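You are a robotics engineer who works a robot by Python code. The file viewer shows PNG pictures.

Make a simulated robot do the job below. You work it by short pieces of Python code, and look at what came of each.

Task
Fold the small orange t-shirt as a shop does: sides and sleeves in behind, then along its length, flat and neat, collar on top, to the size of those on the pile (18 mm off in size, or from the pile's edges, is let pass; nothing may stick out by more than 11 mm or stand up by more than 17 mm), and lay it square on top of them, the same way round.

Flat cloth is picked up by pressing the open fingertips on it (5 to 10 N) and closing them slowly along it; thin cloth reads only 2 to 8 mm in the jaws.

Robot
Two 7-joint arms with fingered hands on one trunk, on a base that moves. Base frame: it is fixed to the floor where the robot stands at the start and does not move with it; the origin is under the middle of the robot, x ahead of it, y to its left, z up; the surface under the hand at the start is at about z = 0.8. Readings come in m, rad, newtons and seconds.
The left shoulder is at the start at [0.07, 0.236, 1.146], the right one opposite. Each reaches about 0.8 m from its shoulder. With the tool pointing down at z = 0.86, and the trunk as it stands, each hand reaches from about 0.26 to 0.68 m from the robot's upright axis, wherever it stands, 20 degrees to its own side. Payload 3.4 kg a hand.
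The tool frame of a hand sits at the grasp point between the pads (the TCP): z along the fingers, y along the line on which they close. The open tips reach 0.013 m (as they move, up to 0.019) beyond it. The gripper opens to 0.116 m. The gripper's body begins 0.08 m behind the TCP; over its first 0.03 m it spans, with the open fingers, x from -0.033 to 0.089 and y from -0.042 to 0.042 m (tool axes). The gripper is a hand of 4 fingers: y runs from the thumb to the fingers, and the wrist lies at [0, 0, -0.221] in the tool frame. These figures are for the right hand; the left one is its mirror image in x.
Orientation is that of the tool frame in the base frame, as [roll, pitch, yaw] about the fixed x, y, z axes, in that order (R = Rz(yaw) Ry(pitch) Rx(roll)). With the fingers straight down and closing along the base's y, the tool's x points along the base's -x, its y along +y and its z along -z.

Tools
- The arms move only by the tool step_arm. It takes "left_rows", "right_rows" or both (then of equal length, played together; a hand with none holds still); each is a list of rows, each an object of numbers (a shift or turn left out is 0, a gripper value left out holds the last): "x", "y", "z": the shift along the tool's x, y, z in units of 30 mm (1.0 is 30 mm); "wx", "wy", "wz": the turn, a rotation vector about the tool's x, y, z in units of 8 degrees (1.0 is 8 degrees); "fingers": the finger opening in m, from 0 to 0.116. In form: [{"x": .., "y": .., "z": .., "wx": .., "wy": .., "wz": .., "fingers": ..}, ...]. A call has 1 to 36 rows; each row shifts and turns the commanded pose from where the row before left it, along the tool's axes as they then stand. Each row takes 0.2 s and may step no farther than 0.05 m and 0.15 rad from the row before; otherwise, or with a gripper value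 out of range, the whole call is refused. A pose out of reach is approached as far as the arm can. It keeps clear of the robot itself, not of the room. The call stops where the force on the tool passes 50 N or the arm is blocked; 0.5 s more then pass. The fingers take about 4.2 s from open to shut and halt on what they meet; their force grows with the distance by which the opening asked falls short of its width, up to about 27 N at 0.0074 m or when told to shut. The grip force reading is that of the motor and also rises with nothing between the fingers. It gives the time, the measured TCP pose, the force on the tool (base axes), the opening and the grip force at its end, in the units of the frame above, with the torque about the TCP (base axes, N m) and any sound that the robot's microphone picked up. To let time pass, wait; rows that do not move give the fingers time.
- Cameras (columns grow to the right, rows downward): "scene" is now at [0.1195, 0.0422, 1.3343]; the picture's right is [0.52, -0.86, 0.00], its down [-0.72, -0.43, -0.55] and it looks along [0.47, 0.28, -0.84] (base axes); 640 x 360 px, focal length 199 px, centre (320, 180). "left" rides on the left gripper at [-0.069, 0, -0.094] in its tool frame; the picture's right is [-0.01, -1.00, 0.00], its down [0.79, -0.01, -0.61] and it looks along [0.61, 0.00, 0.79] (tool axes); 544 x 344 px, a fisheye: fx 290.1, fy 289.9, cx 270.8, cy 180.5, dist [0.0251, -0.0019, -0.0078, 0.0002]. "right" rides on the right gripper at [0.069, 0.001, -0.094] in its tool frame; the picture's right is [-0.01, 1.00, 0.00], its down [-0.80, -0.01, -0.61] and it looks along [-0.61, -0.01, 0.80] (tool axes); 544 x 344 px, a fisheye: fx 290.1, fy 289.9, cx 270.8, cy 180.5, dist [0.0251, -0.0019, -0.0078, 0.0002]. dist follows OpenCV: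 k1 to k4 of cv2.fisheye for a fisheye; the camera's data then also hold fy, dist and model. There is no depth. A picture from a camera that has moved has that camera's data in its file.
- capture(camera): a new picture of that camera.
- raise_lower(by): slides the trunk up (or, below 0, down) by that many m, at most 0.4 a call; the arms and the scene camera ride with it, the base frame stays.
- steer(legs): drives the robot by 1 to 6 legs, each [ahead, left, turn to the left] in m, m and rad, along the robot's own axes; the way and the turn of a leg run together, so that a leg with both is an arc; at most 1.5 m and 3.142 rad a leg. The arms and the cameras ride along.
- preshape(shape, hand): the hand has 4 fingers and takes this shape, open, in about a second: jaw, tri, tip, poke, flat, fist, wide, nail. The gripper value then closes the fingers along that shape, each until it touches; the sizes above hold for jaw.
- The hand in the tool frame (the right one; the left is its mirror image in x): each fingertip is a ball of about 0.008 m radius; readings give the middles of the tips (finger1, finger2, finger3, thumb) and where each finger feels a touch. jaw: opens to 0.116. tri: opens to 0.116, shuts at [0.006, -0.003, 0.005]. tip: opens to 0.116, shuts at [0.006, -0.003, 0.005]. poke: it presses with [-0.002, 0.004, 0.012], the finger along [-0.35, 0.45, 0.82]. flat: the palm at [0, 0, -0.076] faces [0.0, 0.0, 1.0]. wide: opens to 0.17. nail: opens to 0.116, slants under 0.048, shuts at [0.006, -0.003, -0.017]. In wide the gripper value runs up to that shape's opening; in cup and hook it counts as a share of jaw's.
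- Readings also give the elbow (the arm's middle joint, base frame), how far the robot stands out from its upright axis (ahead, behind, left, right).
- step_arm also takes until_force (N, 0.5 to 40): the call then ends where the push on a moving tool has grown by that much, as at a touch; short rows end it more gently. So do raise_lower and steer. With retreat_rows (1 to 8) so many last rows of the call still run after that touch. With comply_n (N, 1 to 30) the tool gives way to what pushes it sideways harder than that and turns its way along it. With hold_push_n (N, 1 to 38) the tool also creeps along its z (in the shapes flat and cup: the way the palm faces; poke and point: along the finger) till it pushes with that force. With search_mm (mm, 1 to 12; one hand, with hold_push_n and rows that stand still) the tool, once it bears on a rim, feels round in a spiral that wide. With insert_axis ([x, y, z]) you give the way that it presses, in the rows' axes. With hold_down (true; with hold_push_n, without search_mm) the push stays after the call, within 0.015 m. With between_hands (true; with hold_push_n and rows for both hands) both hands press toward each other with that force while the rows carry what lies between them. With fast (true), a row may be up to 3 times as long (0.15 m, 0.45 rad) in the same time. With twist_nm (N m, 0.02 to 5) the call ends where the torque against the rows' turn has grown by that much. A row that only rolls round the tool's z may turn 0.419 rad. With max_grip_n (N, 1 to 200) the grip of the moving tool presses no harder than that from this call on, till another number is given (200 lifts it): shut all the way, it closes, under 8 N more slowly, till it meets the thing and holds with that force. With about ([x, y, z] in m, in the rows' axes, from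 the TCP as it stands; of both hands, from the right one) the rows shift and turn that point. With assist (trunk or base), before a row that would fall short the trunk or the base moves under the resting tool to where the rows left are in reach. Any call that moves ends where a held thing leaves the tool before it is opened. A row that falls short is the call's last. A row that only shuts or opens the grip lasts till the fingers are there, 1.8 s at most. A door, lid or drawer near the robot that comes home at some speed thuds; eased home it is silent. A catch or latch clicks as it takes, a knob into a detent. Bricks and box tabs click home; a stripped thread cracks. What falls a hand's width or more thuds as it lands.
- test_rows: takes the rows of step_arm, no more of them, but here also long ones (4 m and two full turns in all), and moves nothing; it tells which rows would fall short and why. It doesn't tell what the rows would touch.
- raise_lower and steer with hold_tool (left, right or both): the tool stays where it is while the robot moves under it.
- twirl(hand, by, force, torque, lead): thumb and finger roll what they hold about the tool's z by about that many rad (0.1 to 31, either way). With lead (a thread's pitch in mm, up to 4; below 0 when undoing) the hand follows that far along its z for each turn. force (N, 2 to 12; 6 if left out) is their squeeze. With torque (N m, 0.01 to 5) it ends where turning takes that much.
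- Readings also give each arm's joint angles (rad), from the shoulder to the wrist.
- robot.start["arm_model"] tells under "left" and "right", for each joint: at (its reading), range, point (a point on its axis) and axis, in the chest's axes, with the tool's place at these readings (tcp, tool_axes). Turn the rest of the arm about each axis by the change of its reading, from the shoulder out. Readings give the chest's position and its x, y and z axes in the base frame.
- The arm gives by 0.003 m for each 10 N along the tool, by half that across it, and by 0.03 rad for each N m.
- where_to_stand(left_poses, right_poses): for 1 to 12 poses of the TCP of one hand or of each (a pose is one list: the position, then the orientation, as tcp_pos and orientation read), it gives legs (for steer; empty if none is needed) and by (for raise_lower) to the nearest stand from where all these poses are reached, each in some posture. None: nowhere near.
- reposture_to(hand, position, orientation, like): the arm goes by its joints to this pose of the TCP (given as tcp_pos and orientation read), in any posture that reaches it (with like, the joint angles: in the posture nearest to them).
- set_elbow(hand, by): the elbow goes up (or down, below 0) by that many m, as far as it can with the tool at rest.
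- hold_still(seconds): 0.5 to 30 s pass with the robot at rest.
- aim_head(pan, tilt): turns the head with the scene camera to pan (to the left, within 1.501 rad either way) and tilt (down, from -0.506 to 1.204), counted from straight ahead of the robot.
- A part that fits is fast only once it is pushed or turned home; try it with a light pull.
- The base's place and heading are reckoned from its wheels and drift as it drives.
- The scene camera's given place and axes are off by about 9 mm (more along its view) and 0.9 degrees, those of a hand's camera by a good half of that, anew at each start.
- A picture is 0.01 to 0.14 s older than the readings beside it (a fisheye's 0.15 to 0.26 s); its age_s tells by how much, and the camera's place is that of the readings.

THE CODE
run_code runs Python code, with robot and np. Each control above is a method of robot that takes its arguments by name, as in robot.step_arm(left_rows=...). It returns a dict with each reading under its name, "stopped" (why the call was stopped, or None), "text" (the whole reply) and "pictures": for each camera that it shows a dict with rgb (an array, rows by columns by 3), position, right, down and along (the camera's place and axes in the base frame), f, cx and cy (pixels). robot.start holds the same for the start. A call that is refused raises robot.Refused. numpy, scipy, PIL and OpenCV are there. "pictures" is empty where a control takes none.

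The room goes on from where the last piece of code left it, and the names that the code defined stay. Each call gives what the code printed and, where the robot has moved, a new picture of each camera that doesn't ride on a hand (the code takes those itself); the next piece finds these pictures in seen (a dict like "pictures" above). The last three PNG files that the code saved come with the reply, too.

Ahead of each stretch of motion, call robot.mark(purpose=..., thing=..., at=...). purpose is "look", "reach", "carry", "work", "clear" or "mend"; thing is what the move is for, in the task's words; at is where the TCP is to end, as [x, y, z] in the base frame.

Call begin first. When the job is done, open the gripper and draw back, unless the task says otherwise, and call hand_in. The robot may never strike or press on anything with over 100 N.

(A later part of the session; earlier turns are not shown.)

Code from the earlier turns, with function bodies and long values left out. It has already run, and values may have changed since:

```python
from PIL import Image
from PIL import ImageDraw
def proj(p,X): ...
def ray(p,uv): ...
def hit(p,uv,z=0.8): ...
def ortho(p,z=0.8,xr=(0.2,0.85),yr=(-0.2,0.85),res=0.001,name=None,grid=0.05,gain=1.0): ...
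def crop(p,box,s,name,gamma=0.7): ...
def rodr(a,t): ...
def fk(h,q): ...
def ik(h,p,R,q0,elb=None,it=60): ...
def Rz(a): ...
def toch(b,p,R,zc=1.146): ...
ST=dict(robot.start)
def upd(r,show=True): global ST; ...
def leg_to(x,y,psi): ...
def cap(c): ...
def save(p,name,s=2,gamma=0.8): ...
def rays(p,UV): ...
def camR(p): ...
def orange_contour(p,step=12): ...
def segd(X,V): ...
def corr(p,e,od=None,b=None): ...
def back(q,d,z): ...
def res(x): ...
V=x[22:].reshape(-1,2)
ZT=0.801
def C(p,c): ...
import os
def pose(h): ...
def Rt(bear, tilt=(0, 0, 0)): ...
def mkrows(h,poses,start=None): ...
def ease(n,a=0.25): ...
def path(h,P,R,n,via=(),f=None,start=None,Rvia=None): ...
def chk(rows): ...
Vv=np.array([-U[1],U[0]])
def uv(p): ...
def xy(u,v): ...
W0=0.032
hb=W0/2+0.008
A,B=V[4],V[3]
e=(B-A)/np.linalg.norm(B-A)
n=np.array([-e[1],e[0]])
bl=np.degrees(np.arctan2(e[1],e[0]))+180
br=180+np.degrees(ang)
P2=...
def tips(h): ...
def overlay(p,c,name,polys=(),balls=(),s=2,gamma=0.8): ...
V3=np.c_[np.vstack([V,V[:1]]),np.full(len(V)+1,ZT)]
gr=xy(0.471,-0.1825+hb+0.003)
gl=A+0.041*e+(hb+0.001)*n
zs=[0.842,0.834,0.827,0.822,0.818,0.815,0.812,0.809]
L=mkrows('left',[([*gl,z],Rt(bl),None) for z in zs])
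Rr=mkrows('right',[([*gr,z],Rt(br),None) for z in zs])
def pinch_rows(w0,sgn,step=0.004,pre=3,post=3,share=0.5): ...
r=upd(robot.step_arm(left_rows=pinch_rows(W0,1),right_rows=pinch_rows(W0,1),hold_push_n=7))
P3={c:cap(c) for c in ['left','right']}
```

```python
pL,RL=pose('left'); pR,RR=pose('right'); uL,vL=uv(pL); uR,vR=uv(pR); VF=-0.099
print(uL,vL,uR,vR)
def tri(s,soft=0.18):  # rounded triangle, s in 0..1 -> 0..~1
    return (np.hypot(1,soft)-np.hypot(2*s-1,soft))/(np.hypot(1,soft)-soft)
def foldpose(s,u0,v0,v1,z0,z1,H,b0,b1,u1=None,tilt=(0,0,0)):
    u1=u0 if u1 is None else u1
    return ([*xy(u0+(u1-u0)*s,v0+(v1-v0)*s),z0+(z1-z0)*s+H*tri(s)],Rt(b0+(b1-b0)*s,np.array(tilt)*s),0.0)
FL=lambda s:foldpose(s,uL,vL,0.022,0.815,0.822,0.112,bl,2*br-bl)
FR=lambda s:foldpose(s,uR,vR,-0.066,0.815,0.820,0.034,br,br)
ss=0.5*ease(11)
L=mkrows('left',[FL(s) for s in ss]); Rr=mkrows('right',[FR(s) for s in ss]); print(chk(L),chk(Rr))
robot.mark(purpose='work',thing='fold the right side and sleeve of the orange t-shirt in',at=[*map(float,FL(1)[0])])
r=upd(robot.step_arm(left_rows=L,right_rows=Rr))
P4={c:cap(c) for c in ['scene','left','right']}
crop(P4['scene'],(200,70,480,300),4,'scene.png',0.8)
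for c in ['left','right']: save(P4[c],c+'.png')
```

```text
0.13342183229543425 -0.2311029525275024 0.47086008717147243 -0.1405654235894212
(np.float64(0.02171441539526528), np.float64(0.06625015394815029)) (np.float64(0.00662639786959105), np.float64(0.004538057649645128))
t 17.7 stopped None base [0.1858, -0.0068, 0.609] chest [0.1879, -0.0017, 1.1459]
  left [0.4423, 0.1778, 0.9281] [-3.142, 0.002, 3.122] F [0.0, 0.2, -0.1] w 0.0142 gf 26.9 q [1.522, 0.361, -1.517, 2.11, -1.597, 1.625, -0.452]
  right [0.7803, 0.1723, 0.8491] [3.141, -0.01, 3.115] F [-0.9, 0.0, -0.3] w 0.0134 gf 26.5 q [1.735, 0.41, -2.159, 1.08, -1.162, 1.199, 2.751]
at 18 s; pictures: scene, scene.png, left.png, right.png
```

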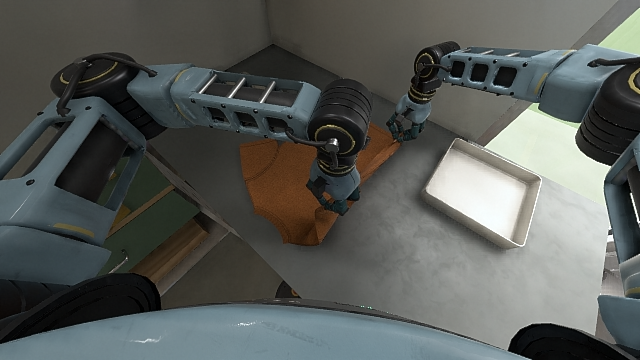

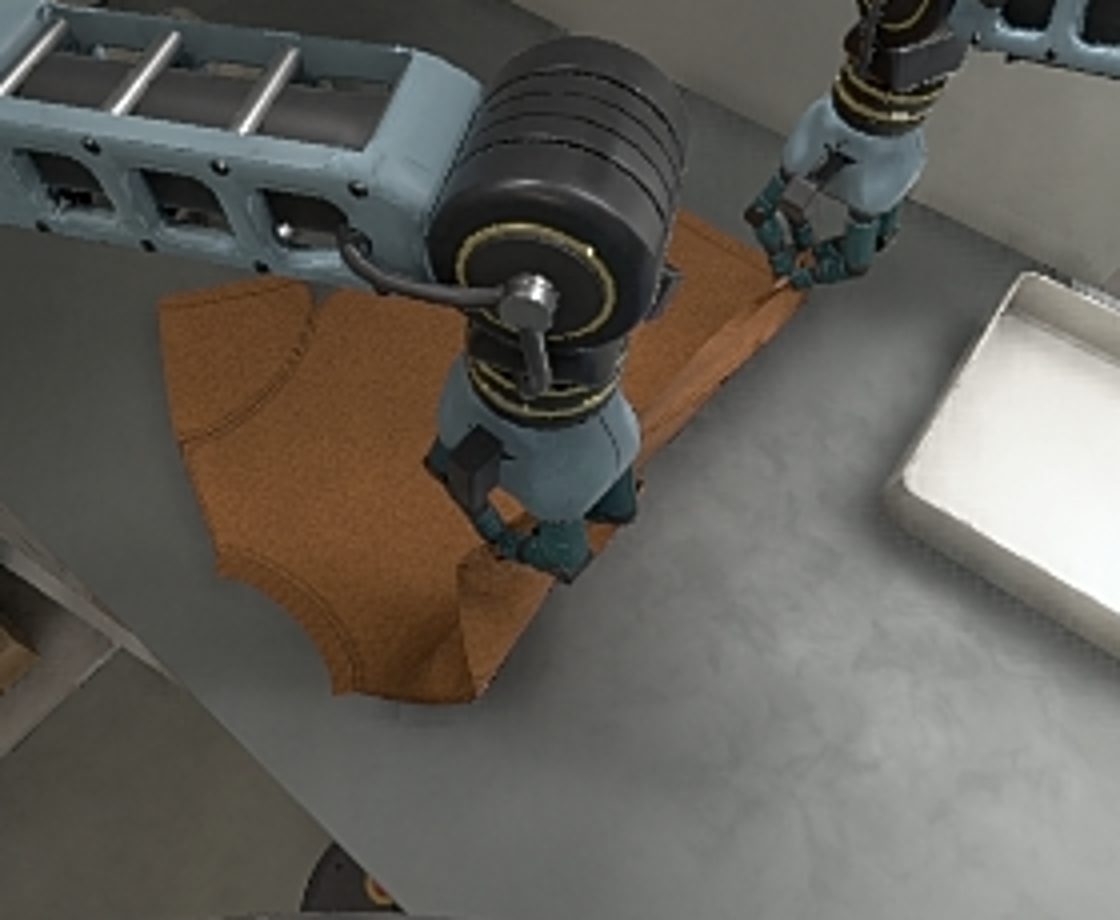

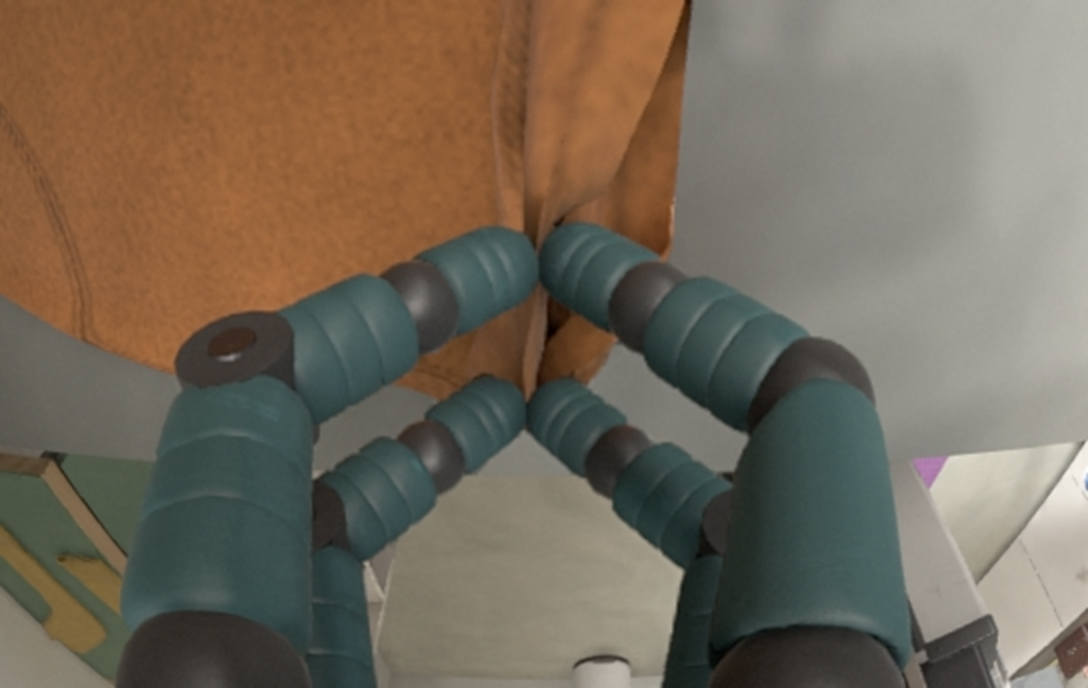

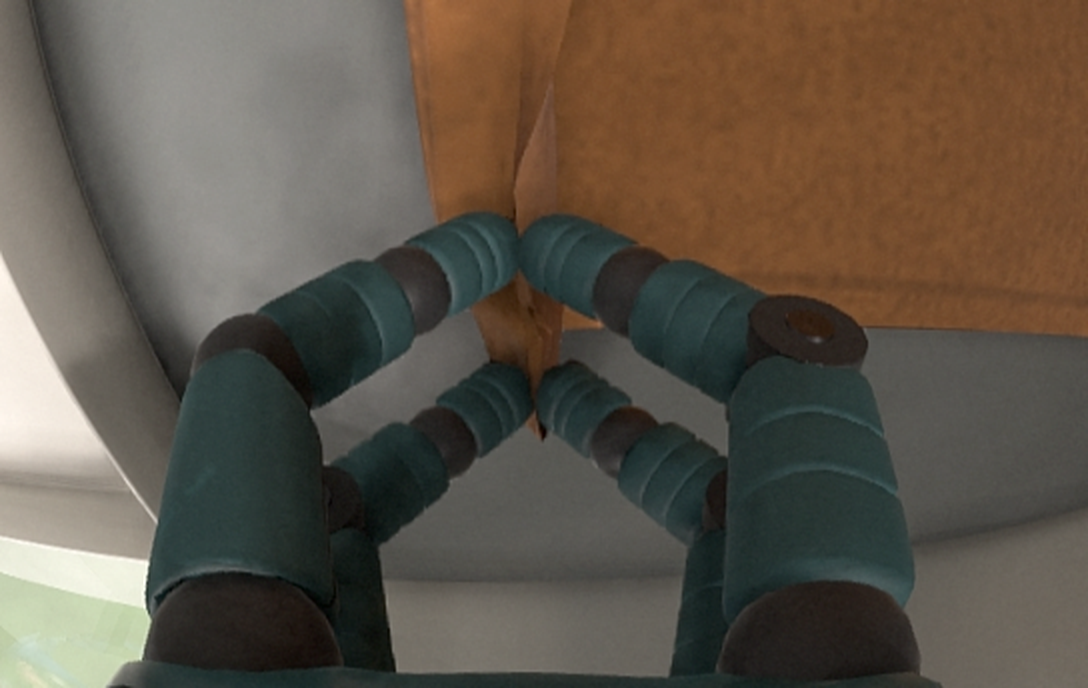

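```python
ss=0.5+0.45*ease(10)
L=mkrows('left',[FL(s) for s in ss]); Rr=mkrows('right',[FR(s) for s in ss]); print(chk(L),chk(Rr))
r=upd(robot.step_arm(left_rows=L,right_rows=Rr))
P5={c:cap(c) for c in ['scene','left','right']}
def l3(u0,u1,v,z=0.803): return [[*xy(u0,v),z],[*xy(u1,v),z]]
def oview(p,c,name,z=0.803,xr=(0.27,0.87),yr=(0.0,0.62),res=0.0007,lines=(),gain=1.4,grid=0.05):
    ortho(C(p,c),z=z,xr=xr,yr=yr,res=res,name=name,gain=gain,grid=grid)
    I=Image.open(name); D=ImageDraw.Draw(I,'RGBA')
    for l in lines: D.line([((yr[1]-q[1])/res,(xr[1]-q[0])/res) for q in l],fill=(0,255,0,170))
    I.save(name)
oview(P5['scene'],'scene','scene.png',lines=[l3(-0.03,0.55,VF),l3(-0.03,0.55,-VF),V3])
for c in ['left','right']: overlay(P5[c],c,c+'.png',[l3(0,0.52,VF,0.806),V3])
```

```text
(np.float64(0.020716424308015426), np.float64(0.06496817044967304)) (np.float64(0.006078492918928264), np.float64(0.012553327611194348))
t 24.9 stopped None base [0.1857, -0.0068, 0.609] chest [0.1875, -0.0011, 1.1459]
  left [0.445, 0.2899, 0.8359] [3.14, -0.004, 2.621] F [0.0, 0.0, 0.0] w 0.0136 gf 27.0 q [1.398, 0.665, -1.677, 2.044, -1.794, 1.447, -1.299]
  right [0.7812, 0.2051, 0.8235] [-3.14, 0.002, 3.124] F [-0.9, 0.1, 0.5] w 0.0131 gf 27.0 q [1.627, 0.262, -2.138, 0.857, -1.15, 1.199, 2.697]
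at 26 s; pictures: scene, scene.png, left.png, right.png
```

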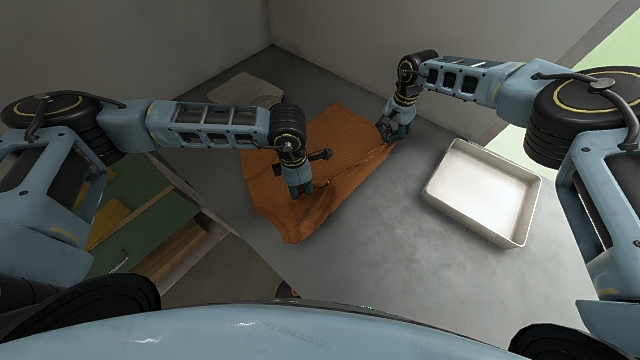

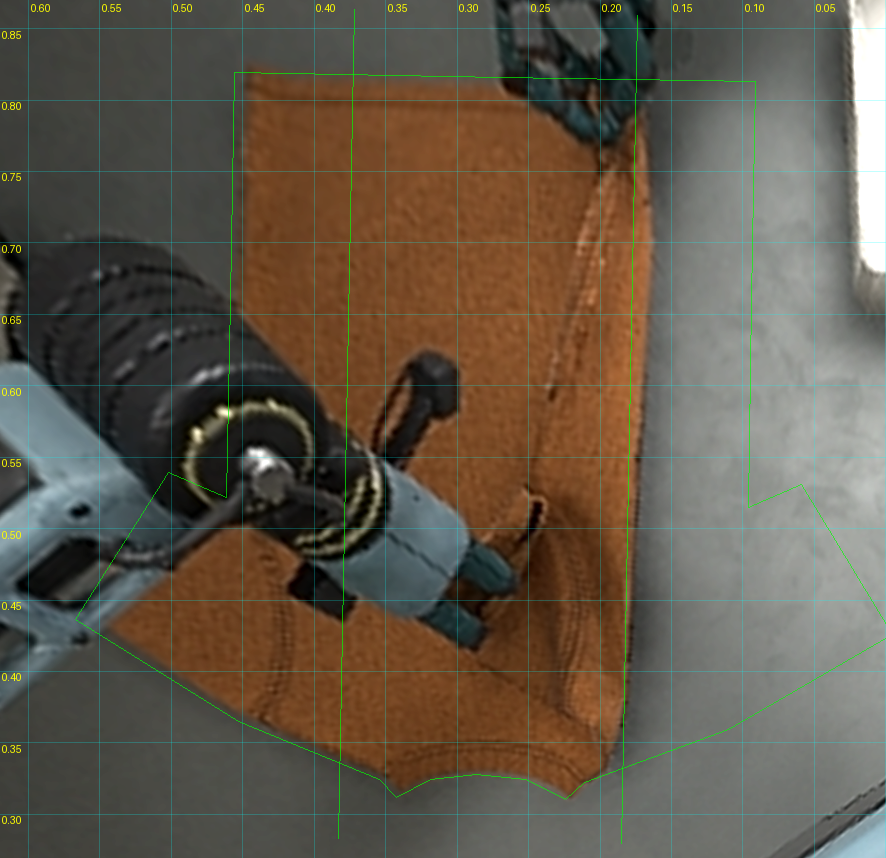

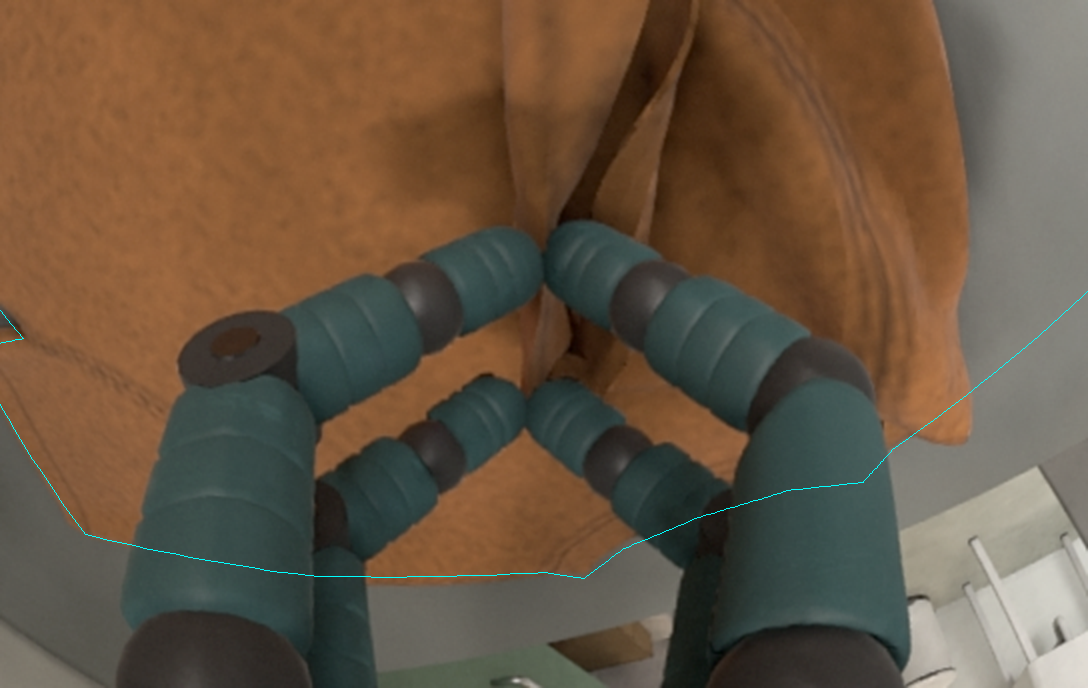

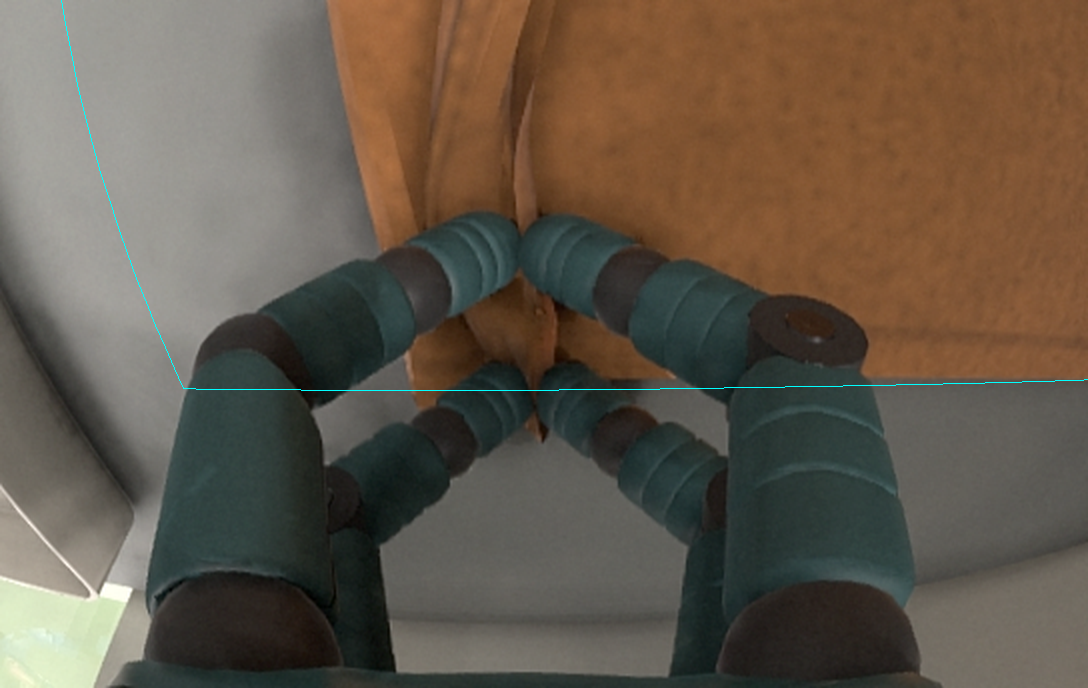

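```python
def overlay(p,c,name,polys=(),balls=(),s=2,gamma=0.8):
    q=C(p,c); im=((p['rgb']/255.)**gamma*255).astype(np.uint8)
    I=Image.fromarray(im).resize((im.shape[1]*s,im.shape[0]*s),Image.LANCZOS); D=ImageDraw.Draw(I)
    for pl in polys:
        pl=np.array(pl)
        for a,b in zip(pl[:-1],pl[1:]):
            w=(proj(q,np.linspace(a,b,60))+0.5)*s
            for k in range(59):
                if (np.abs(w[k:k+2])<3000).all(): D.line([tuple(w[k]),tuple(w[k+1])],fill=(0,255,255))
    for b in balls:
        w=(proj(q,b)+0.5)*s; rad=0.008/np.linalg.norm(b-q['position'])*p['f']*s
        D.ellipse([w[0]-rad,w[1]-rad,w[0]+rad,w[1]+rad],outline=(255,255,0))
    I.save(name)
oview(P4['scene'],'scene','a.png',lines=[l3(-0.03,0.55,VF),l3(-0.03,0.55,-VF),V3])
crop(P5['scene'],(225,90,425,255),6,'b.png',0.7)
oview(P5['right'],'right','c.png',z=0.807,xr=(0.7,0.85),yr=(0.1,0.4),res=0.0003,lines=[l3(-0.03,0.55,VF),V3],grid=0.01)
```

```text
at 26 s; pictures: a.png, b.png, c.png
```

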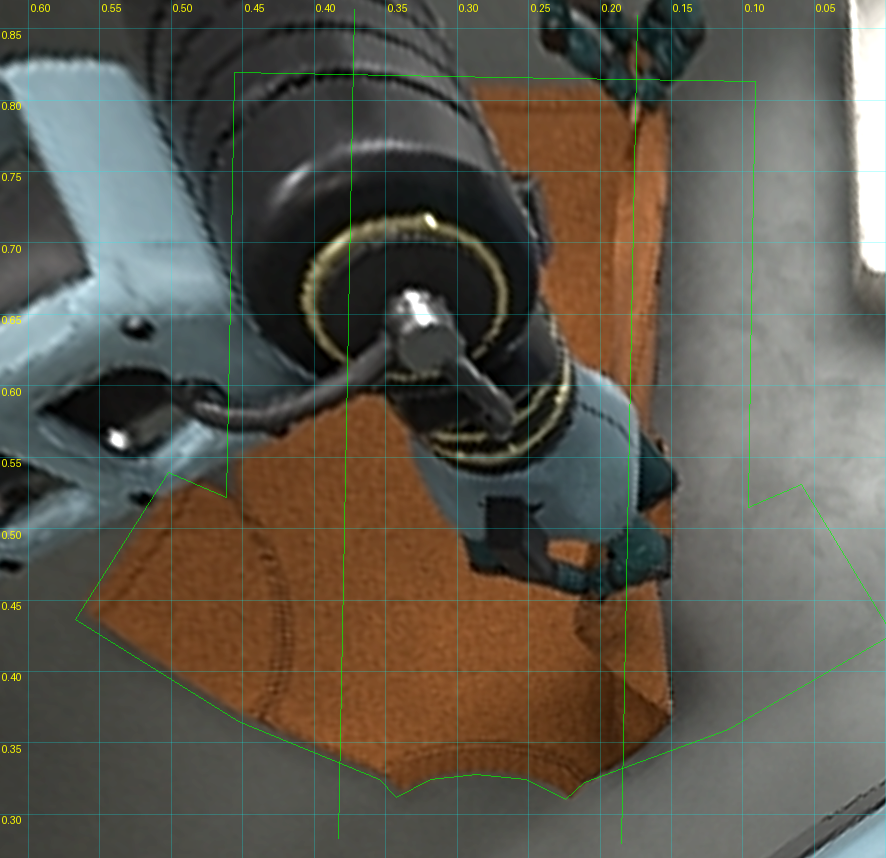

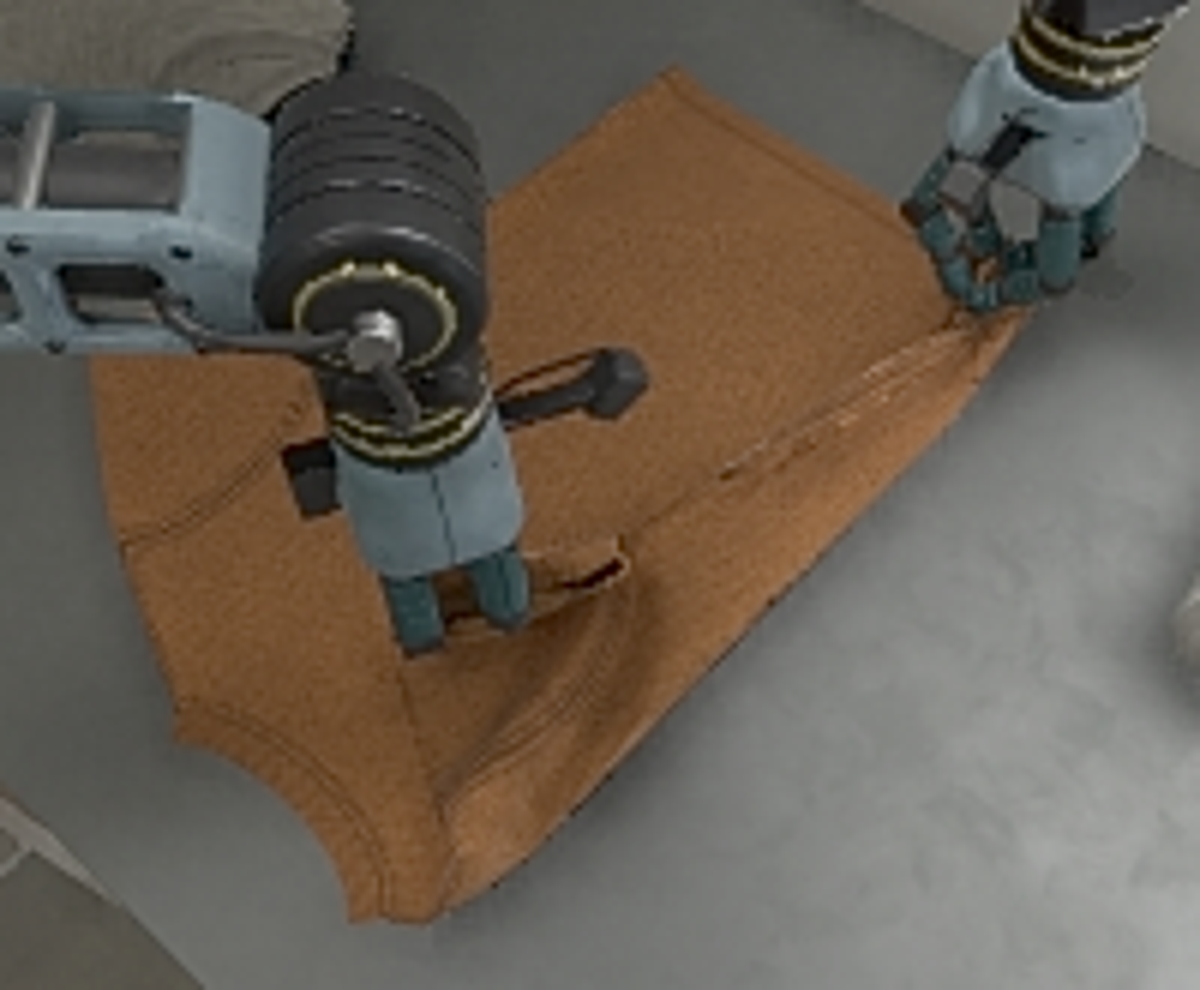

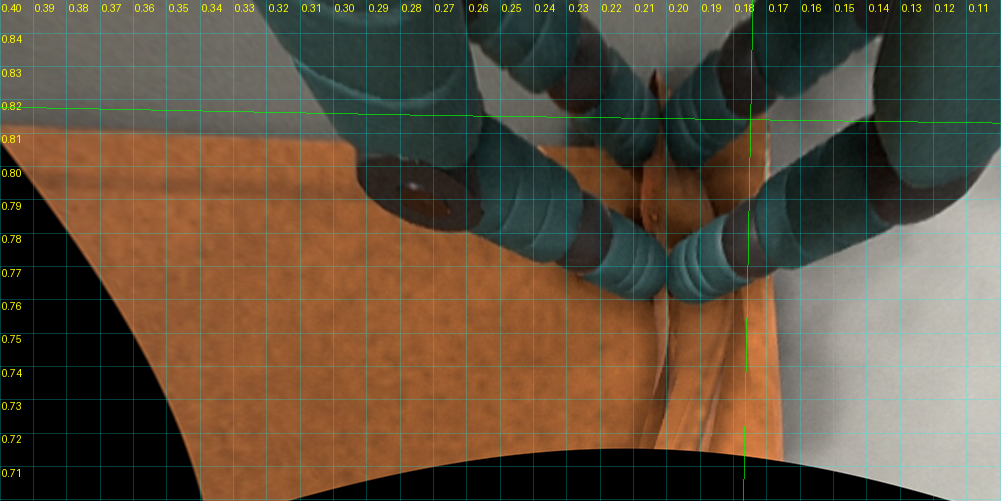

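```python
bL=2*br-bl
nL=np.array([np.cos(np.radians(bL-90)),np.sin(np.radians(bL-90))])
eL=np.array(FL(1)[0][:2]); eR=xy(0.471,-0.061)
pl=[([*FL(0.975)[0][:2],0.829],Rt(bL+1),0.0),([*eL,0.824],Rt(bL),0.0),([*eL,0.823],Rt(bL),0.0)]
pr=[([*xy(0.471,-0.066),0.822],Rt(br),0.0),([*eR,0.821],Rt(br),0.0),([*eR,0.821],Rt(br),0.0)]
r=upd(robot.step_arm(left_rows=mkrows('left',pl),right_rows=mkrows('right',pr)))
pl=[];pr=[]
for k,(w,d,dz) in enumerate([(0.005,0.001,0),(0.010,0.002,0),(0.015,0.004,0),(0.020,0.006,0.001),(0.025,0.008,0.002),(0.030,0.011,0.004),(0.036,0.015,0.008),(0.036,0.02,0.016),(0.036,0.025,0.028),(0.036,0.029,0.042),(0.036,0.031,0.054),(0.036,0.032,0.06)]):
    pl.append(([*(eL+d*nL),0.823+dz],Rt(bL),w)); pr.append(([*(eR+0.7*d*Vv),0.821+dz],Rt(br),w))
print(robot.test_rows(left_rows=mkrows('left',pl),right_rows=mkrows('right',pr))['text'])
robot.mark(purpose='clear',thing='folded right side of the orange t-shirt',at=[*map(float,pl[-1][0])])
r=upd(robot.step_arm(left_rows=mkrows('left',pl),right_rows=mkrows('right',pr)))
P6={c:cap(c) for c in ['scene','left','right']}
crop(P6['scene'],(225,90,425,255),6,'scene.png',0.7)
for c in ['left','right']: overlay(P6[c],c,c+'.png',[l3(0,0.52,VF,0.806)])
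```

```text
t 30.0 stopped None base [0.1858, -0.0068, 0.609] chest [0.1875, -0.0012, 1.1459]
  left [0.4454, 0.3023, 0.8229] [-3.14, -0.004, 2.56] F [0.0, -0.1, 0.7] w 0.0136 gf 27.0 q [1.382, 0.686, -1.696, 2.014, -1.812, 1.417, -1.403]
  right [0.7811, 0.2126, 0.8214] [-3.14, 0.002, 3.124] F [-0.9, -0.7, 0.9] w 0.013 gf 26.6 q [1.606, 0.225, -2.131, 0.798, -1.145, 1.21, 2.681]
every row is in reach
left fingertips at the last pose, as now bent (base frame): [[0.481, 0.324, 0.883], [0.451, 0.347, 0.881], [0.443, 0.335, 0.882], [0.473, 0.311, 0.881]]
right fingertips at the last pose, as now bent (base frame): [[0.762, 0.241, 0.88], [0.8, 0.242, 0.879], [0.8, 0.227, 0.879], [0.762, 0.226, 0.879]]
t 33.4 stopped None base [0.1858, -0.0068, 0.609] chest [0.1876, -0.0009, 1.1459]
  left [0.4625, 0.3301, 0.883] [3.138, 0.007, 2.56] F [-0.3, 0.1, -0.1] w 0.0359 gf 0.0 q [1.48, 0.723, -1.599, 1.977, -1.676, 1.51, -1.501]
  right [0.7815, 0.2361, 0.8811] [-3.14, 0.002, 3.124] F [-0.4, 0.3, -0.3] w 0.035 gf 0.1 q [1.676, 0.154, -2.086, 0.695, -1.115, 1.34, 2.656]
at 33 s; pictures: scene, scene.png, left.png, right.png
```

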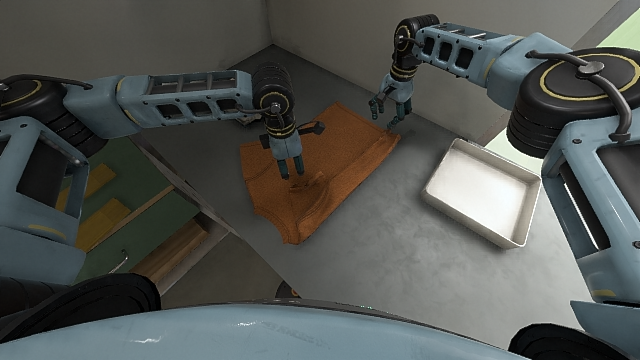

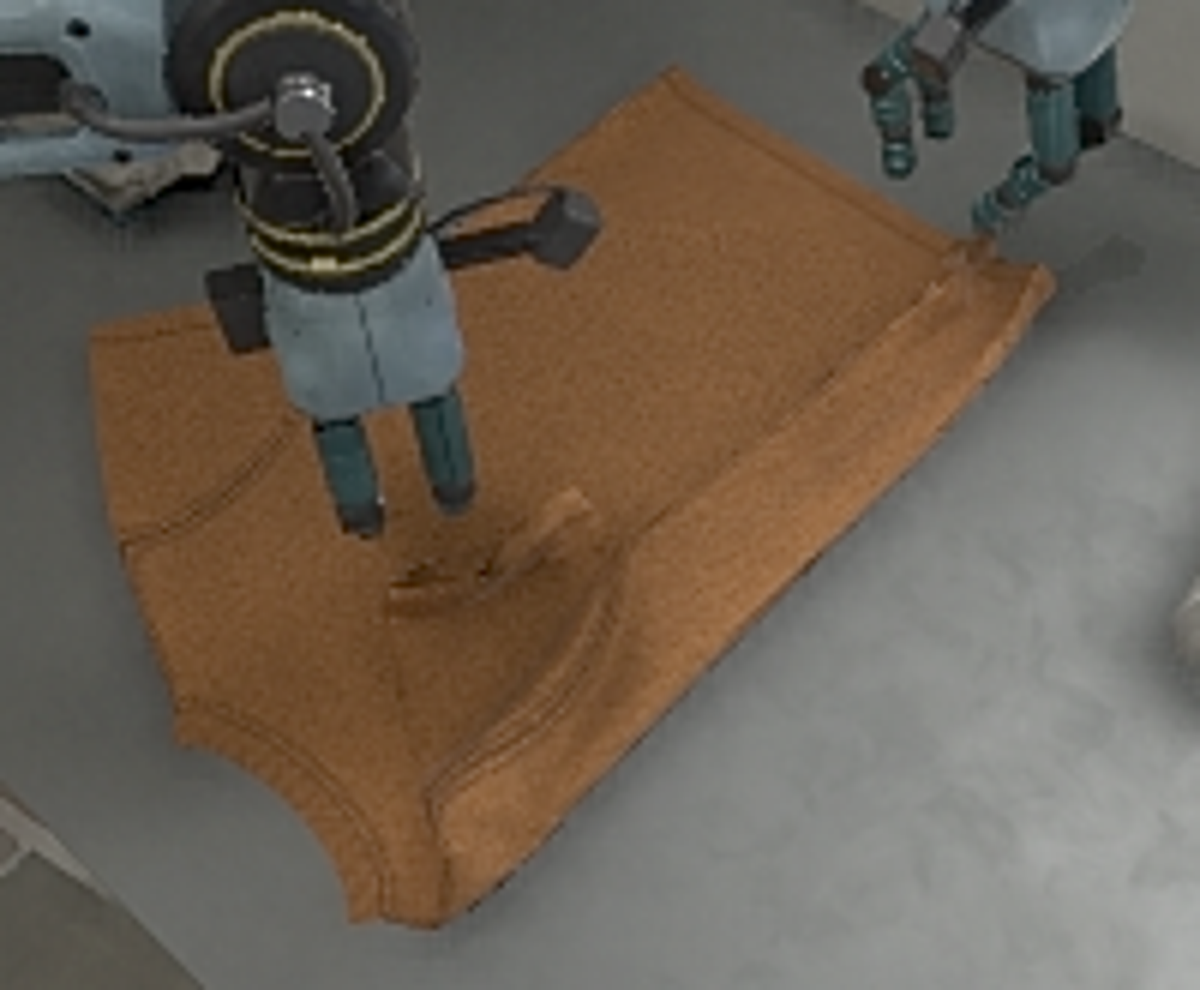

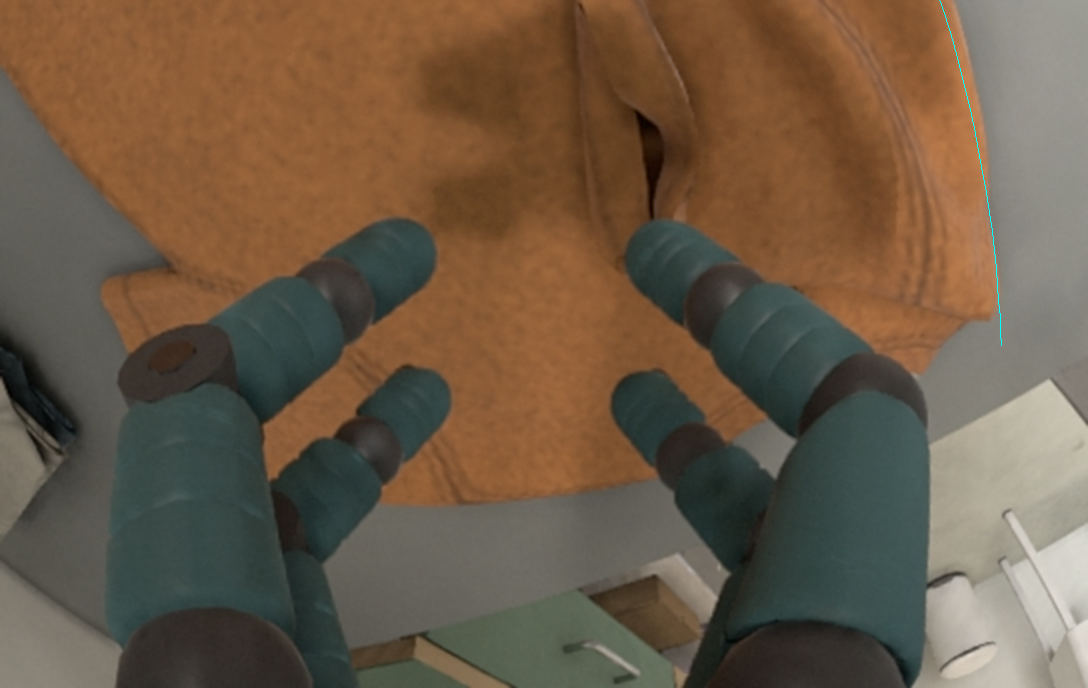

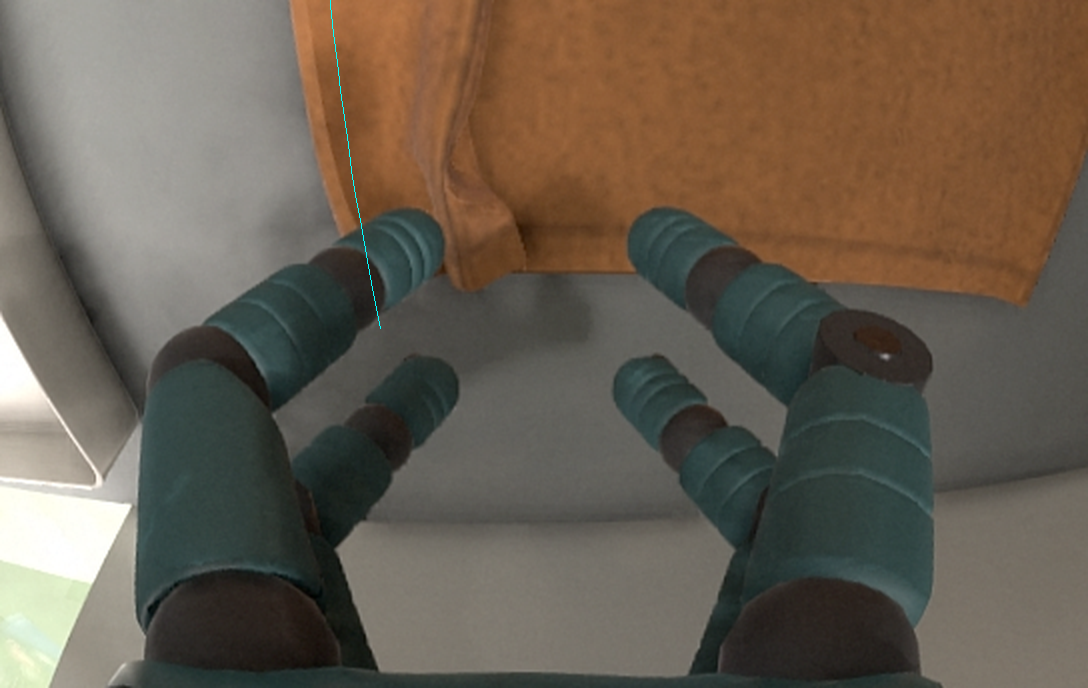

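```python
oview(P6['scene'],'scene','a.png',z=0.806,lines=[l3(-0.03,0.55,VF),l3(-0.03,0.55,-VF),V3])
def strip(ps,z,xr,yr,res,name,grid=0.02,gain=1.5):
    ims=[]
    for p,c in ps:
        oview(p,c,'t.png',z=z,xr=xr,yr=yr,res=res,grid=grid,gain=gain); ims.append(np.array(Image.open('t.png')))
    os.remove('t.png'); im=np.hstack(ims)
    if name: Image.fromarray(im).save(name)
    return im
strip([(P6['scene'],'scene'),(P6['left'],'left')],0.812,(0.38,0.58),(0.2,0.38),0.0003,'b.png')
strip([(P6['scene'],'scene'),(P6['right'],'right')],0.812,(0.65,0.85),(0.13,0.31),0.0003,'c.png')
```

```text
at 33 s; pictures: a.png, b.png, c.png
```

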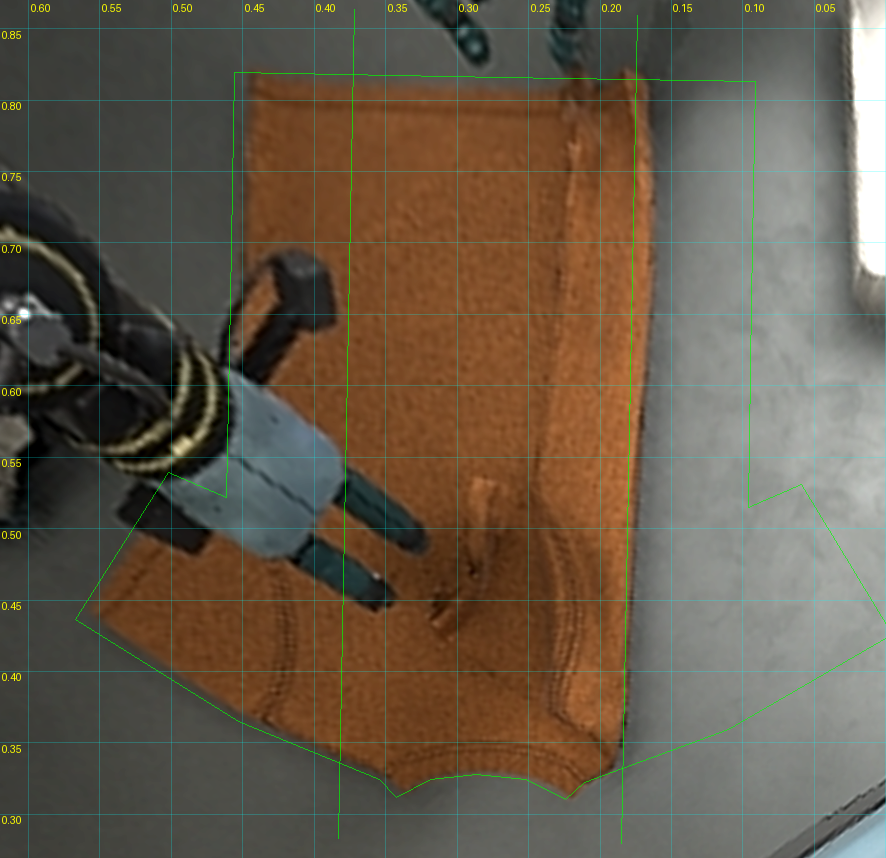

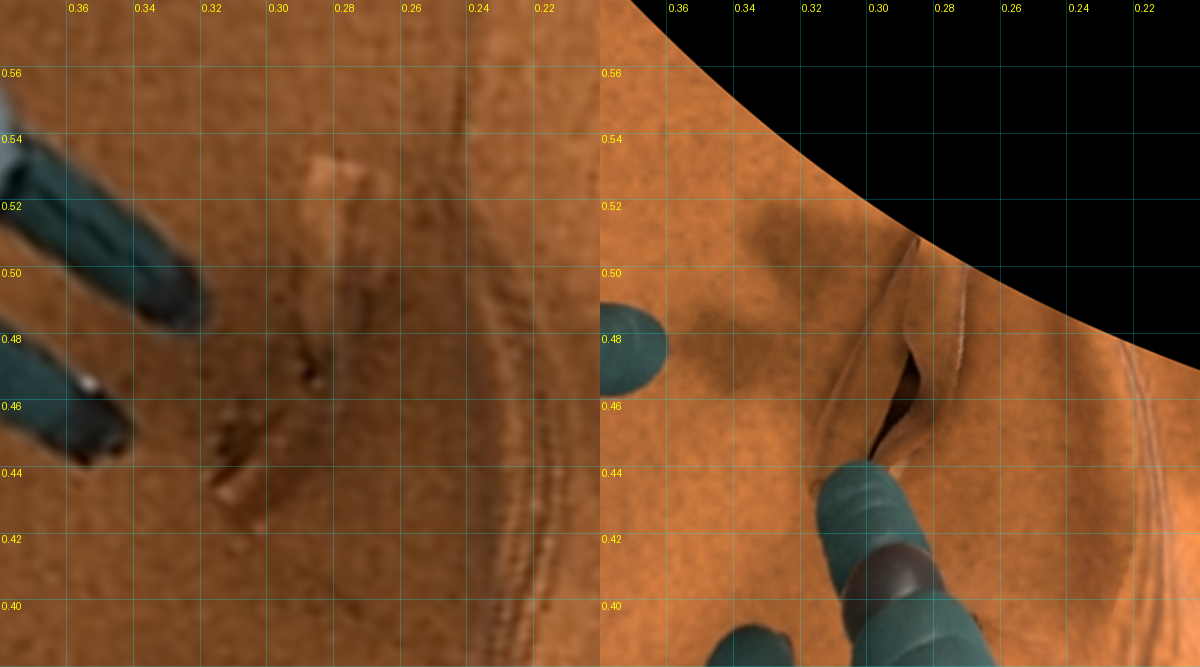

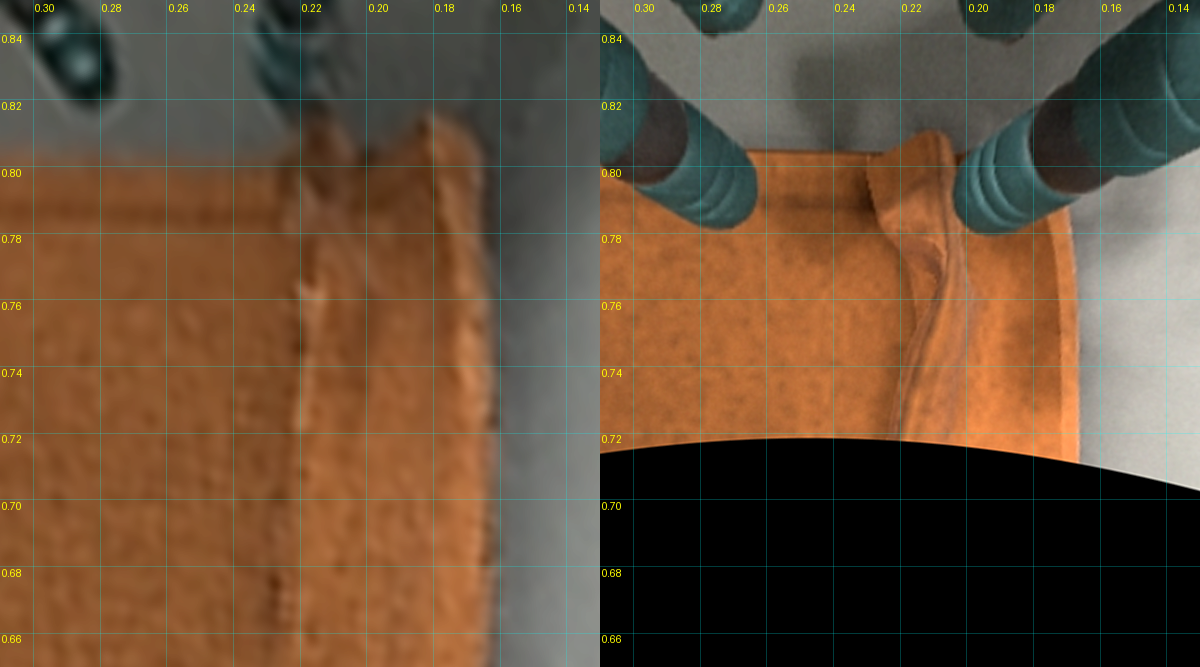

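```python
def tippose(tip,R,w,side=-1,zt=0.005):
    return np.asarray(tip,float)-R@np.array([0,side*(w/2+0.008),zt])
def tiltv(dirxy,deg):  # lean the wrist toward dirxy
    d=np.array([dirxy[0],dirxy[1],0.0]); d/=np.linalg.norm(d); return np.cross([0,0,1.0],d)*deg
WS=0.055
RLs=Rt(bL+8,tiltv(-nL,10)); RRs=Rt(br,tiltv(-Vv,14))
nS=np.array([np.cos(np.radians(bL+8-90)),np.sin(np.radians(bL+8-90))])
sL=np.array([0.455,0.262]); sR=np.array([0.777,0.187])
pl=path('left',tippose([*sL,0.832],RLs,WS),RLs,6,f=WS); pr=path('right',tippose([*sR,0.832],RRs,WS),RRs,6,f=WS)
for z in [0.823,0.818]:
    pl.append((tippose([*sL,z],RLs,WS),RLs,WS)); pr.append((tippose([*sR,z],RRs,WS),RRs,WS))
for t in np.linspace(0,1,11)[1:]:
    pl.append((tippose([*(sL+0.088*t*nS),0.8155],RLs,WS),RLs,WS)); pr.append((tippose([*(sR+0.062*t*Vv),0.8155],RRs,WS),RRs,WS))
for d,z in [(0.006,0.822),(0.012,0.838),(0.016,0.858),(0.018,0.872)]:
    pl.append((tippose([*(sL+(0.088+d)*nS),z],RLs,WS),RLs,WS)); pr.append((tippose([*(sR+(0.062+0.3*d)*Vv),z],RRs,WS),RRs,WS))
L=mkrows('left',pl); Rr=mkrows('right',pr); print(chk(L),chk(Rr))
t=robot.test_rows(left_rows=L,right_rows=Rr)['text']; print(t)
if t.startswith('every row'):
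    robot.mark(purpose='work',thing='smooth the folded sleeve and hem of the orange t-shirt flat',at=[*map(float,pl[-5][0])])
    r=upd(robot.step_arm(left_rows=L,right_rows=Rr))
    P7={c:cap(c) for c in ['scene','left','right']}
    crop(P7['scene'],(225,90,425,255),6,'scene.png',0.7)
    for c in ['left','right']: overlay(P7[c],c,c+'.png',[l3(0,0.52,VF,0.806)])
```

```text
(np.float64(0.02039607805437115), np.float64(0.046382162088655976)) (np.float64(0.020035967658189126), np.float64(0.051611181792209804))
every row is in reach
left fingertips at the last pose, as now bent (base frame): [[0.544, 0.404, 0.883], [0.509, 0.421, 0.882], [0.487, 0.374, 0.873], [0.522, 0.358, 0.874]]
right fingertips at the last pose, as now bent (base frame): [[0.76, 0.314, 0.887], [0.798, 0.313, 0.888], [0.797, 0.263, 0.874], [0.759, 0.263, 0.874]]
t 38.4 stopped None base [0.1858, -0.0068, 0.609] chest [0.1878, -0.0006, 1.1464]
  left [0.5148, 0.3894, 0.8831] [2.969, 0.021, 2.696] F [0.1, -0.2, 0.0] w 0.0544 gf 0.2 q [1.529, 0.66, -1.653, 1.792, -1.806, 1.468, -1.464]
  right [0.779, 0.2876, 0.8851] [2.894, 0.002, 3.122] F [-0.6, 0.0, 0.6] w 0.0542 gf 0.0 q [1.651, 0.199, -1.991, 0.756, -1.101, 1.131, 2.662]
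at 38 s; pictures: scene, scene.png, left.png, right.png
```

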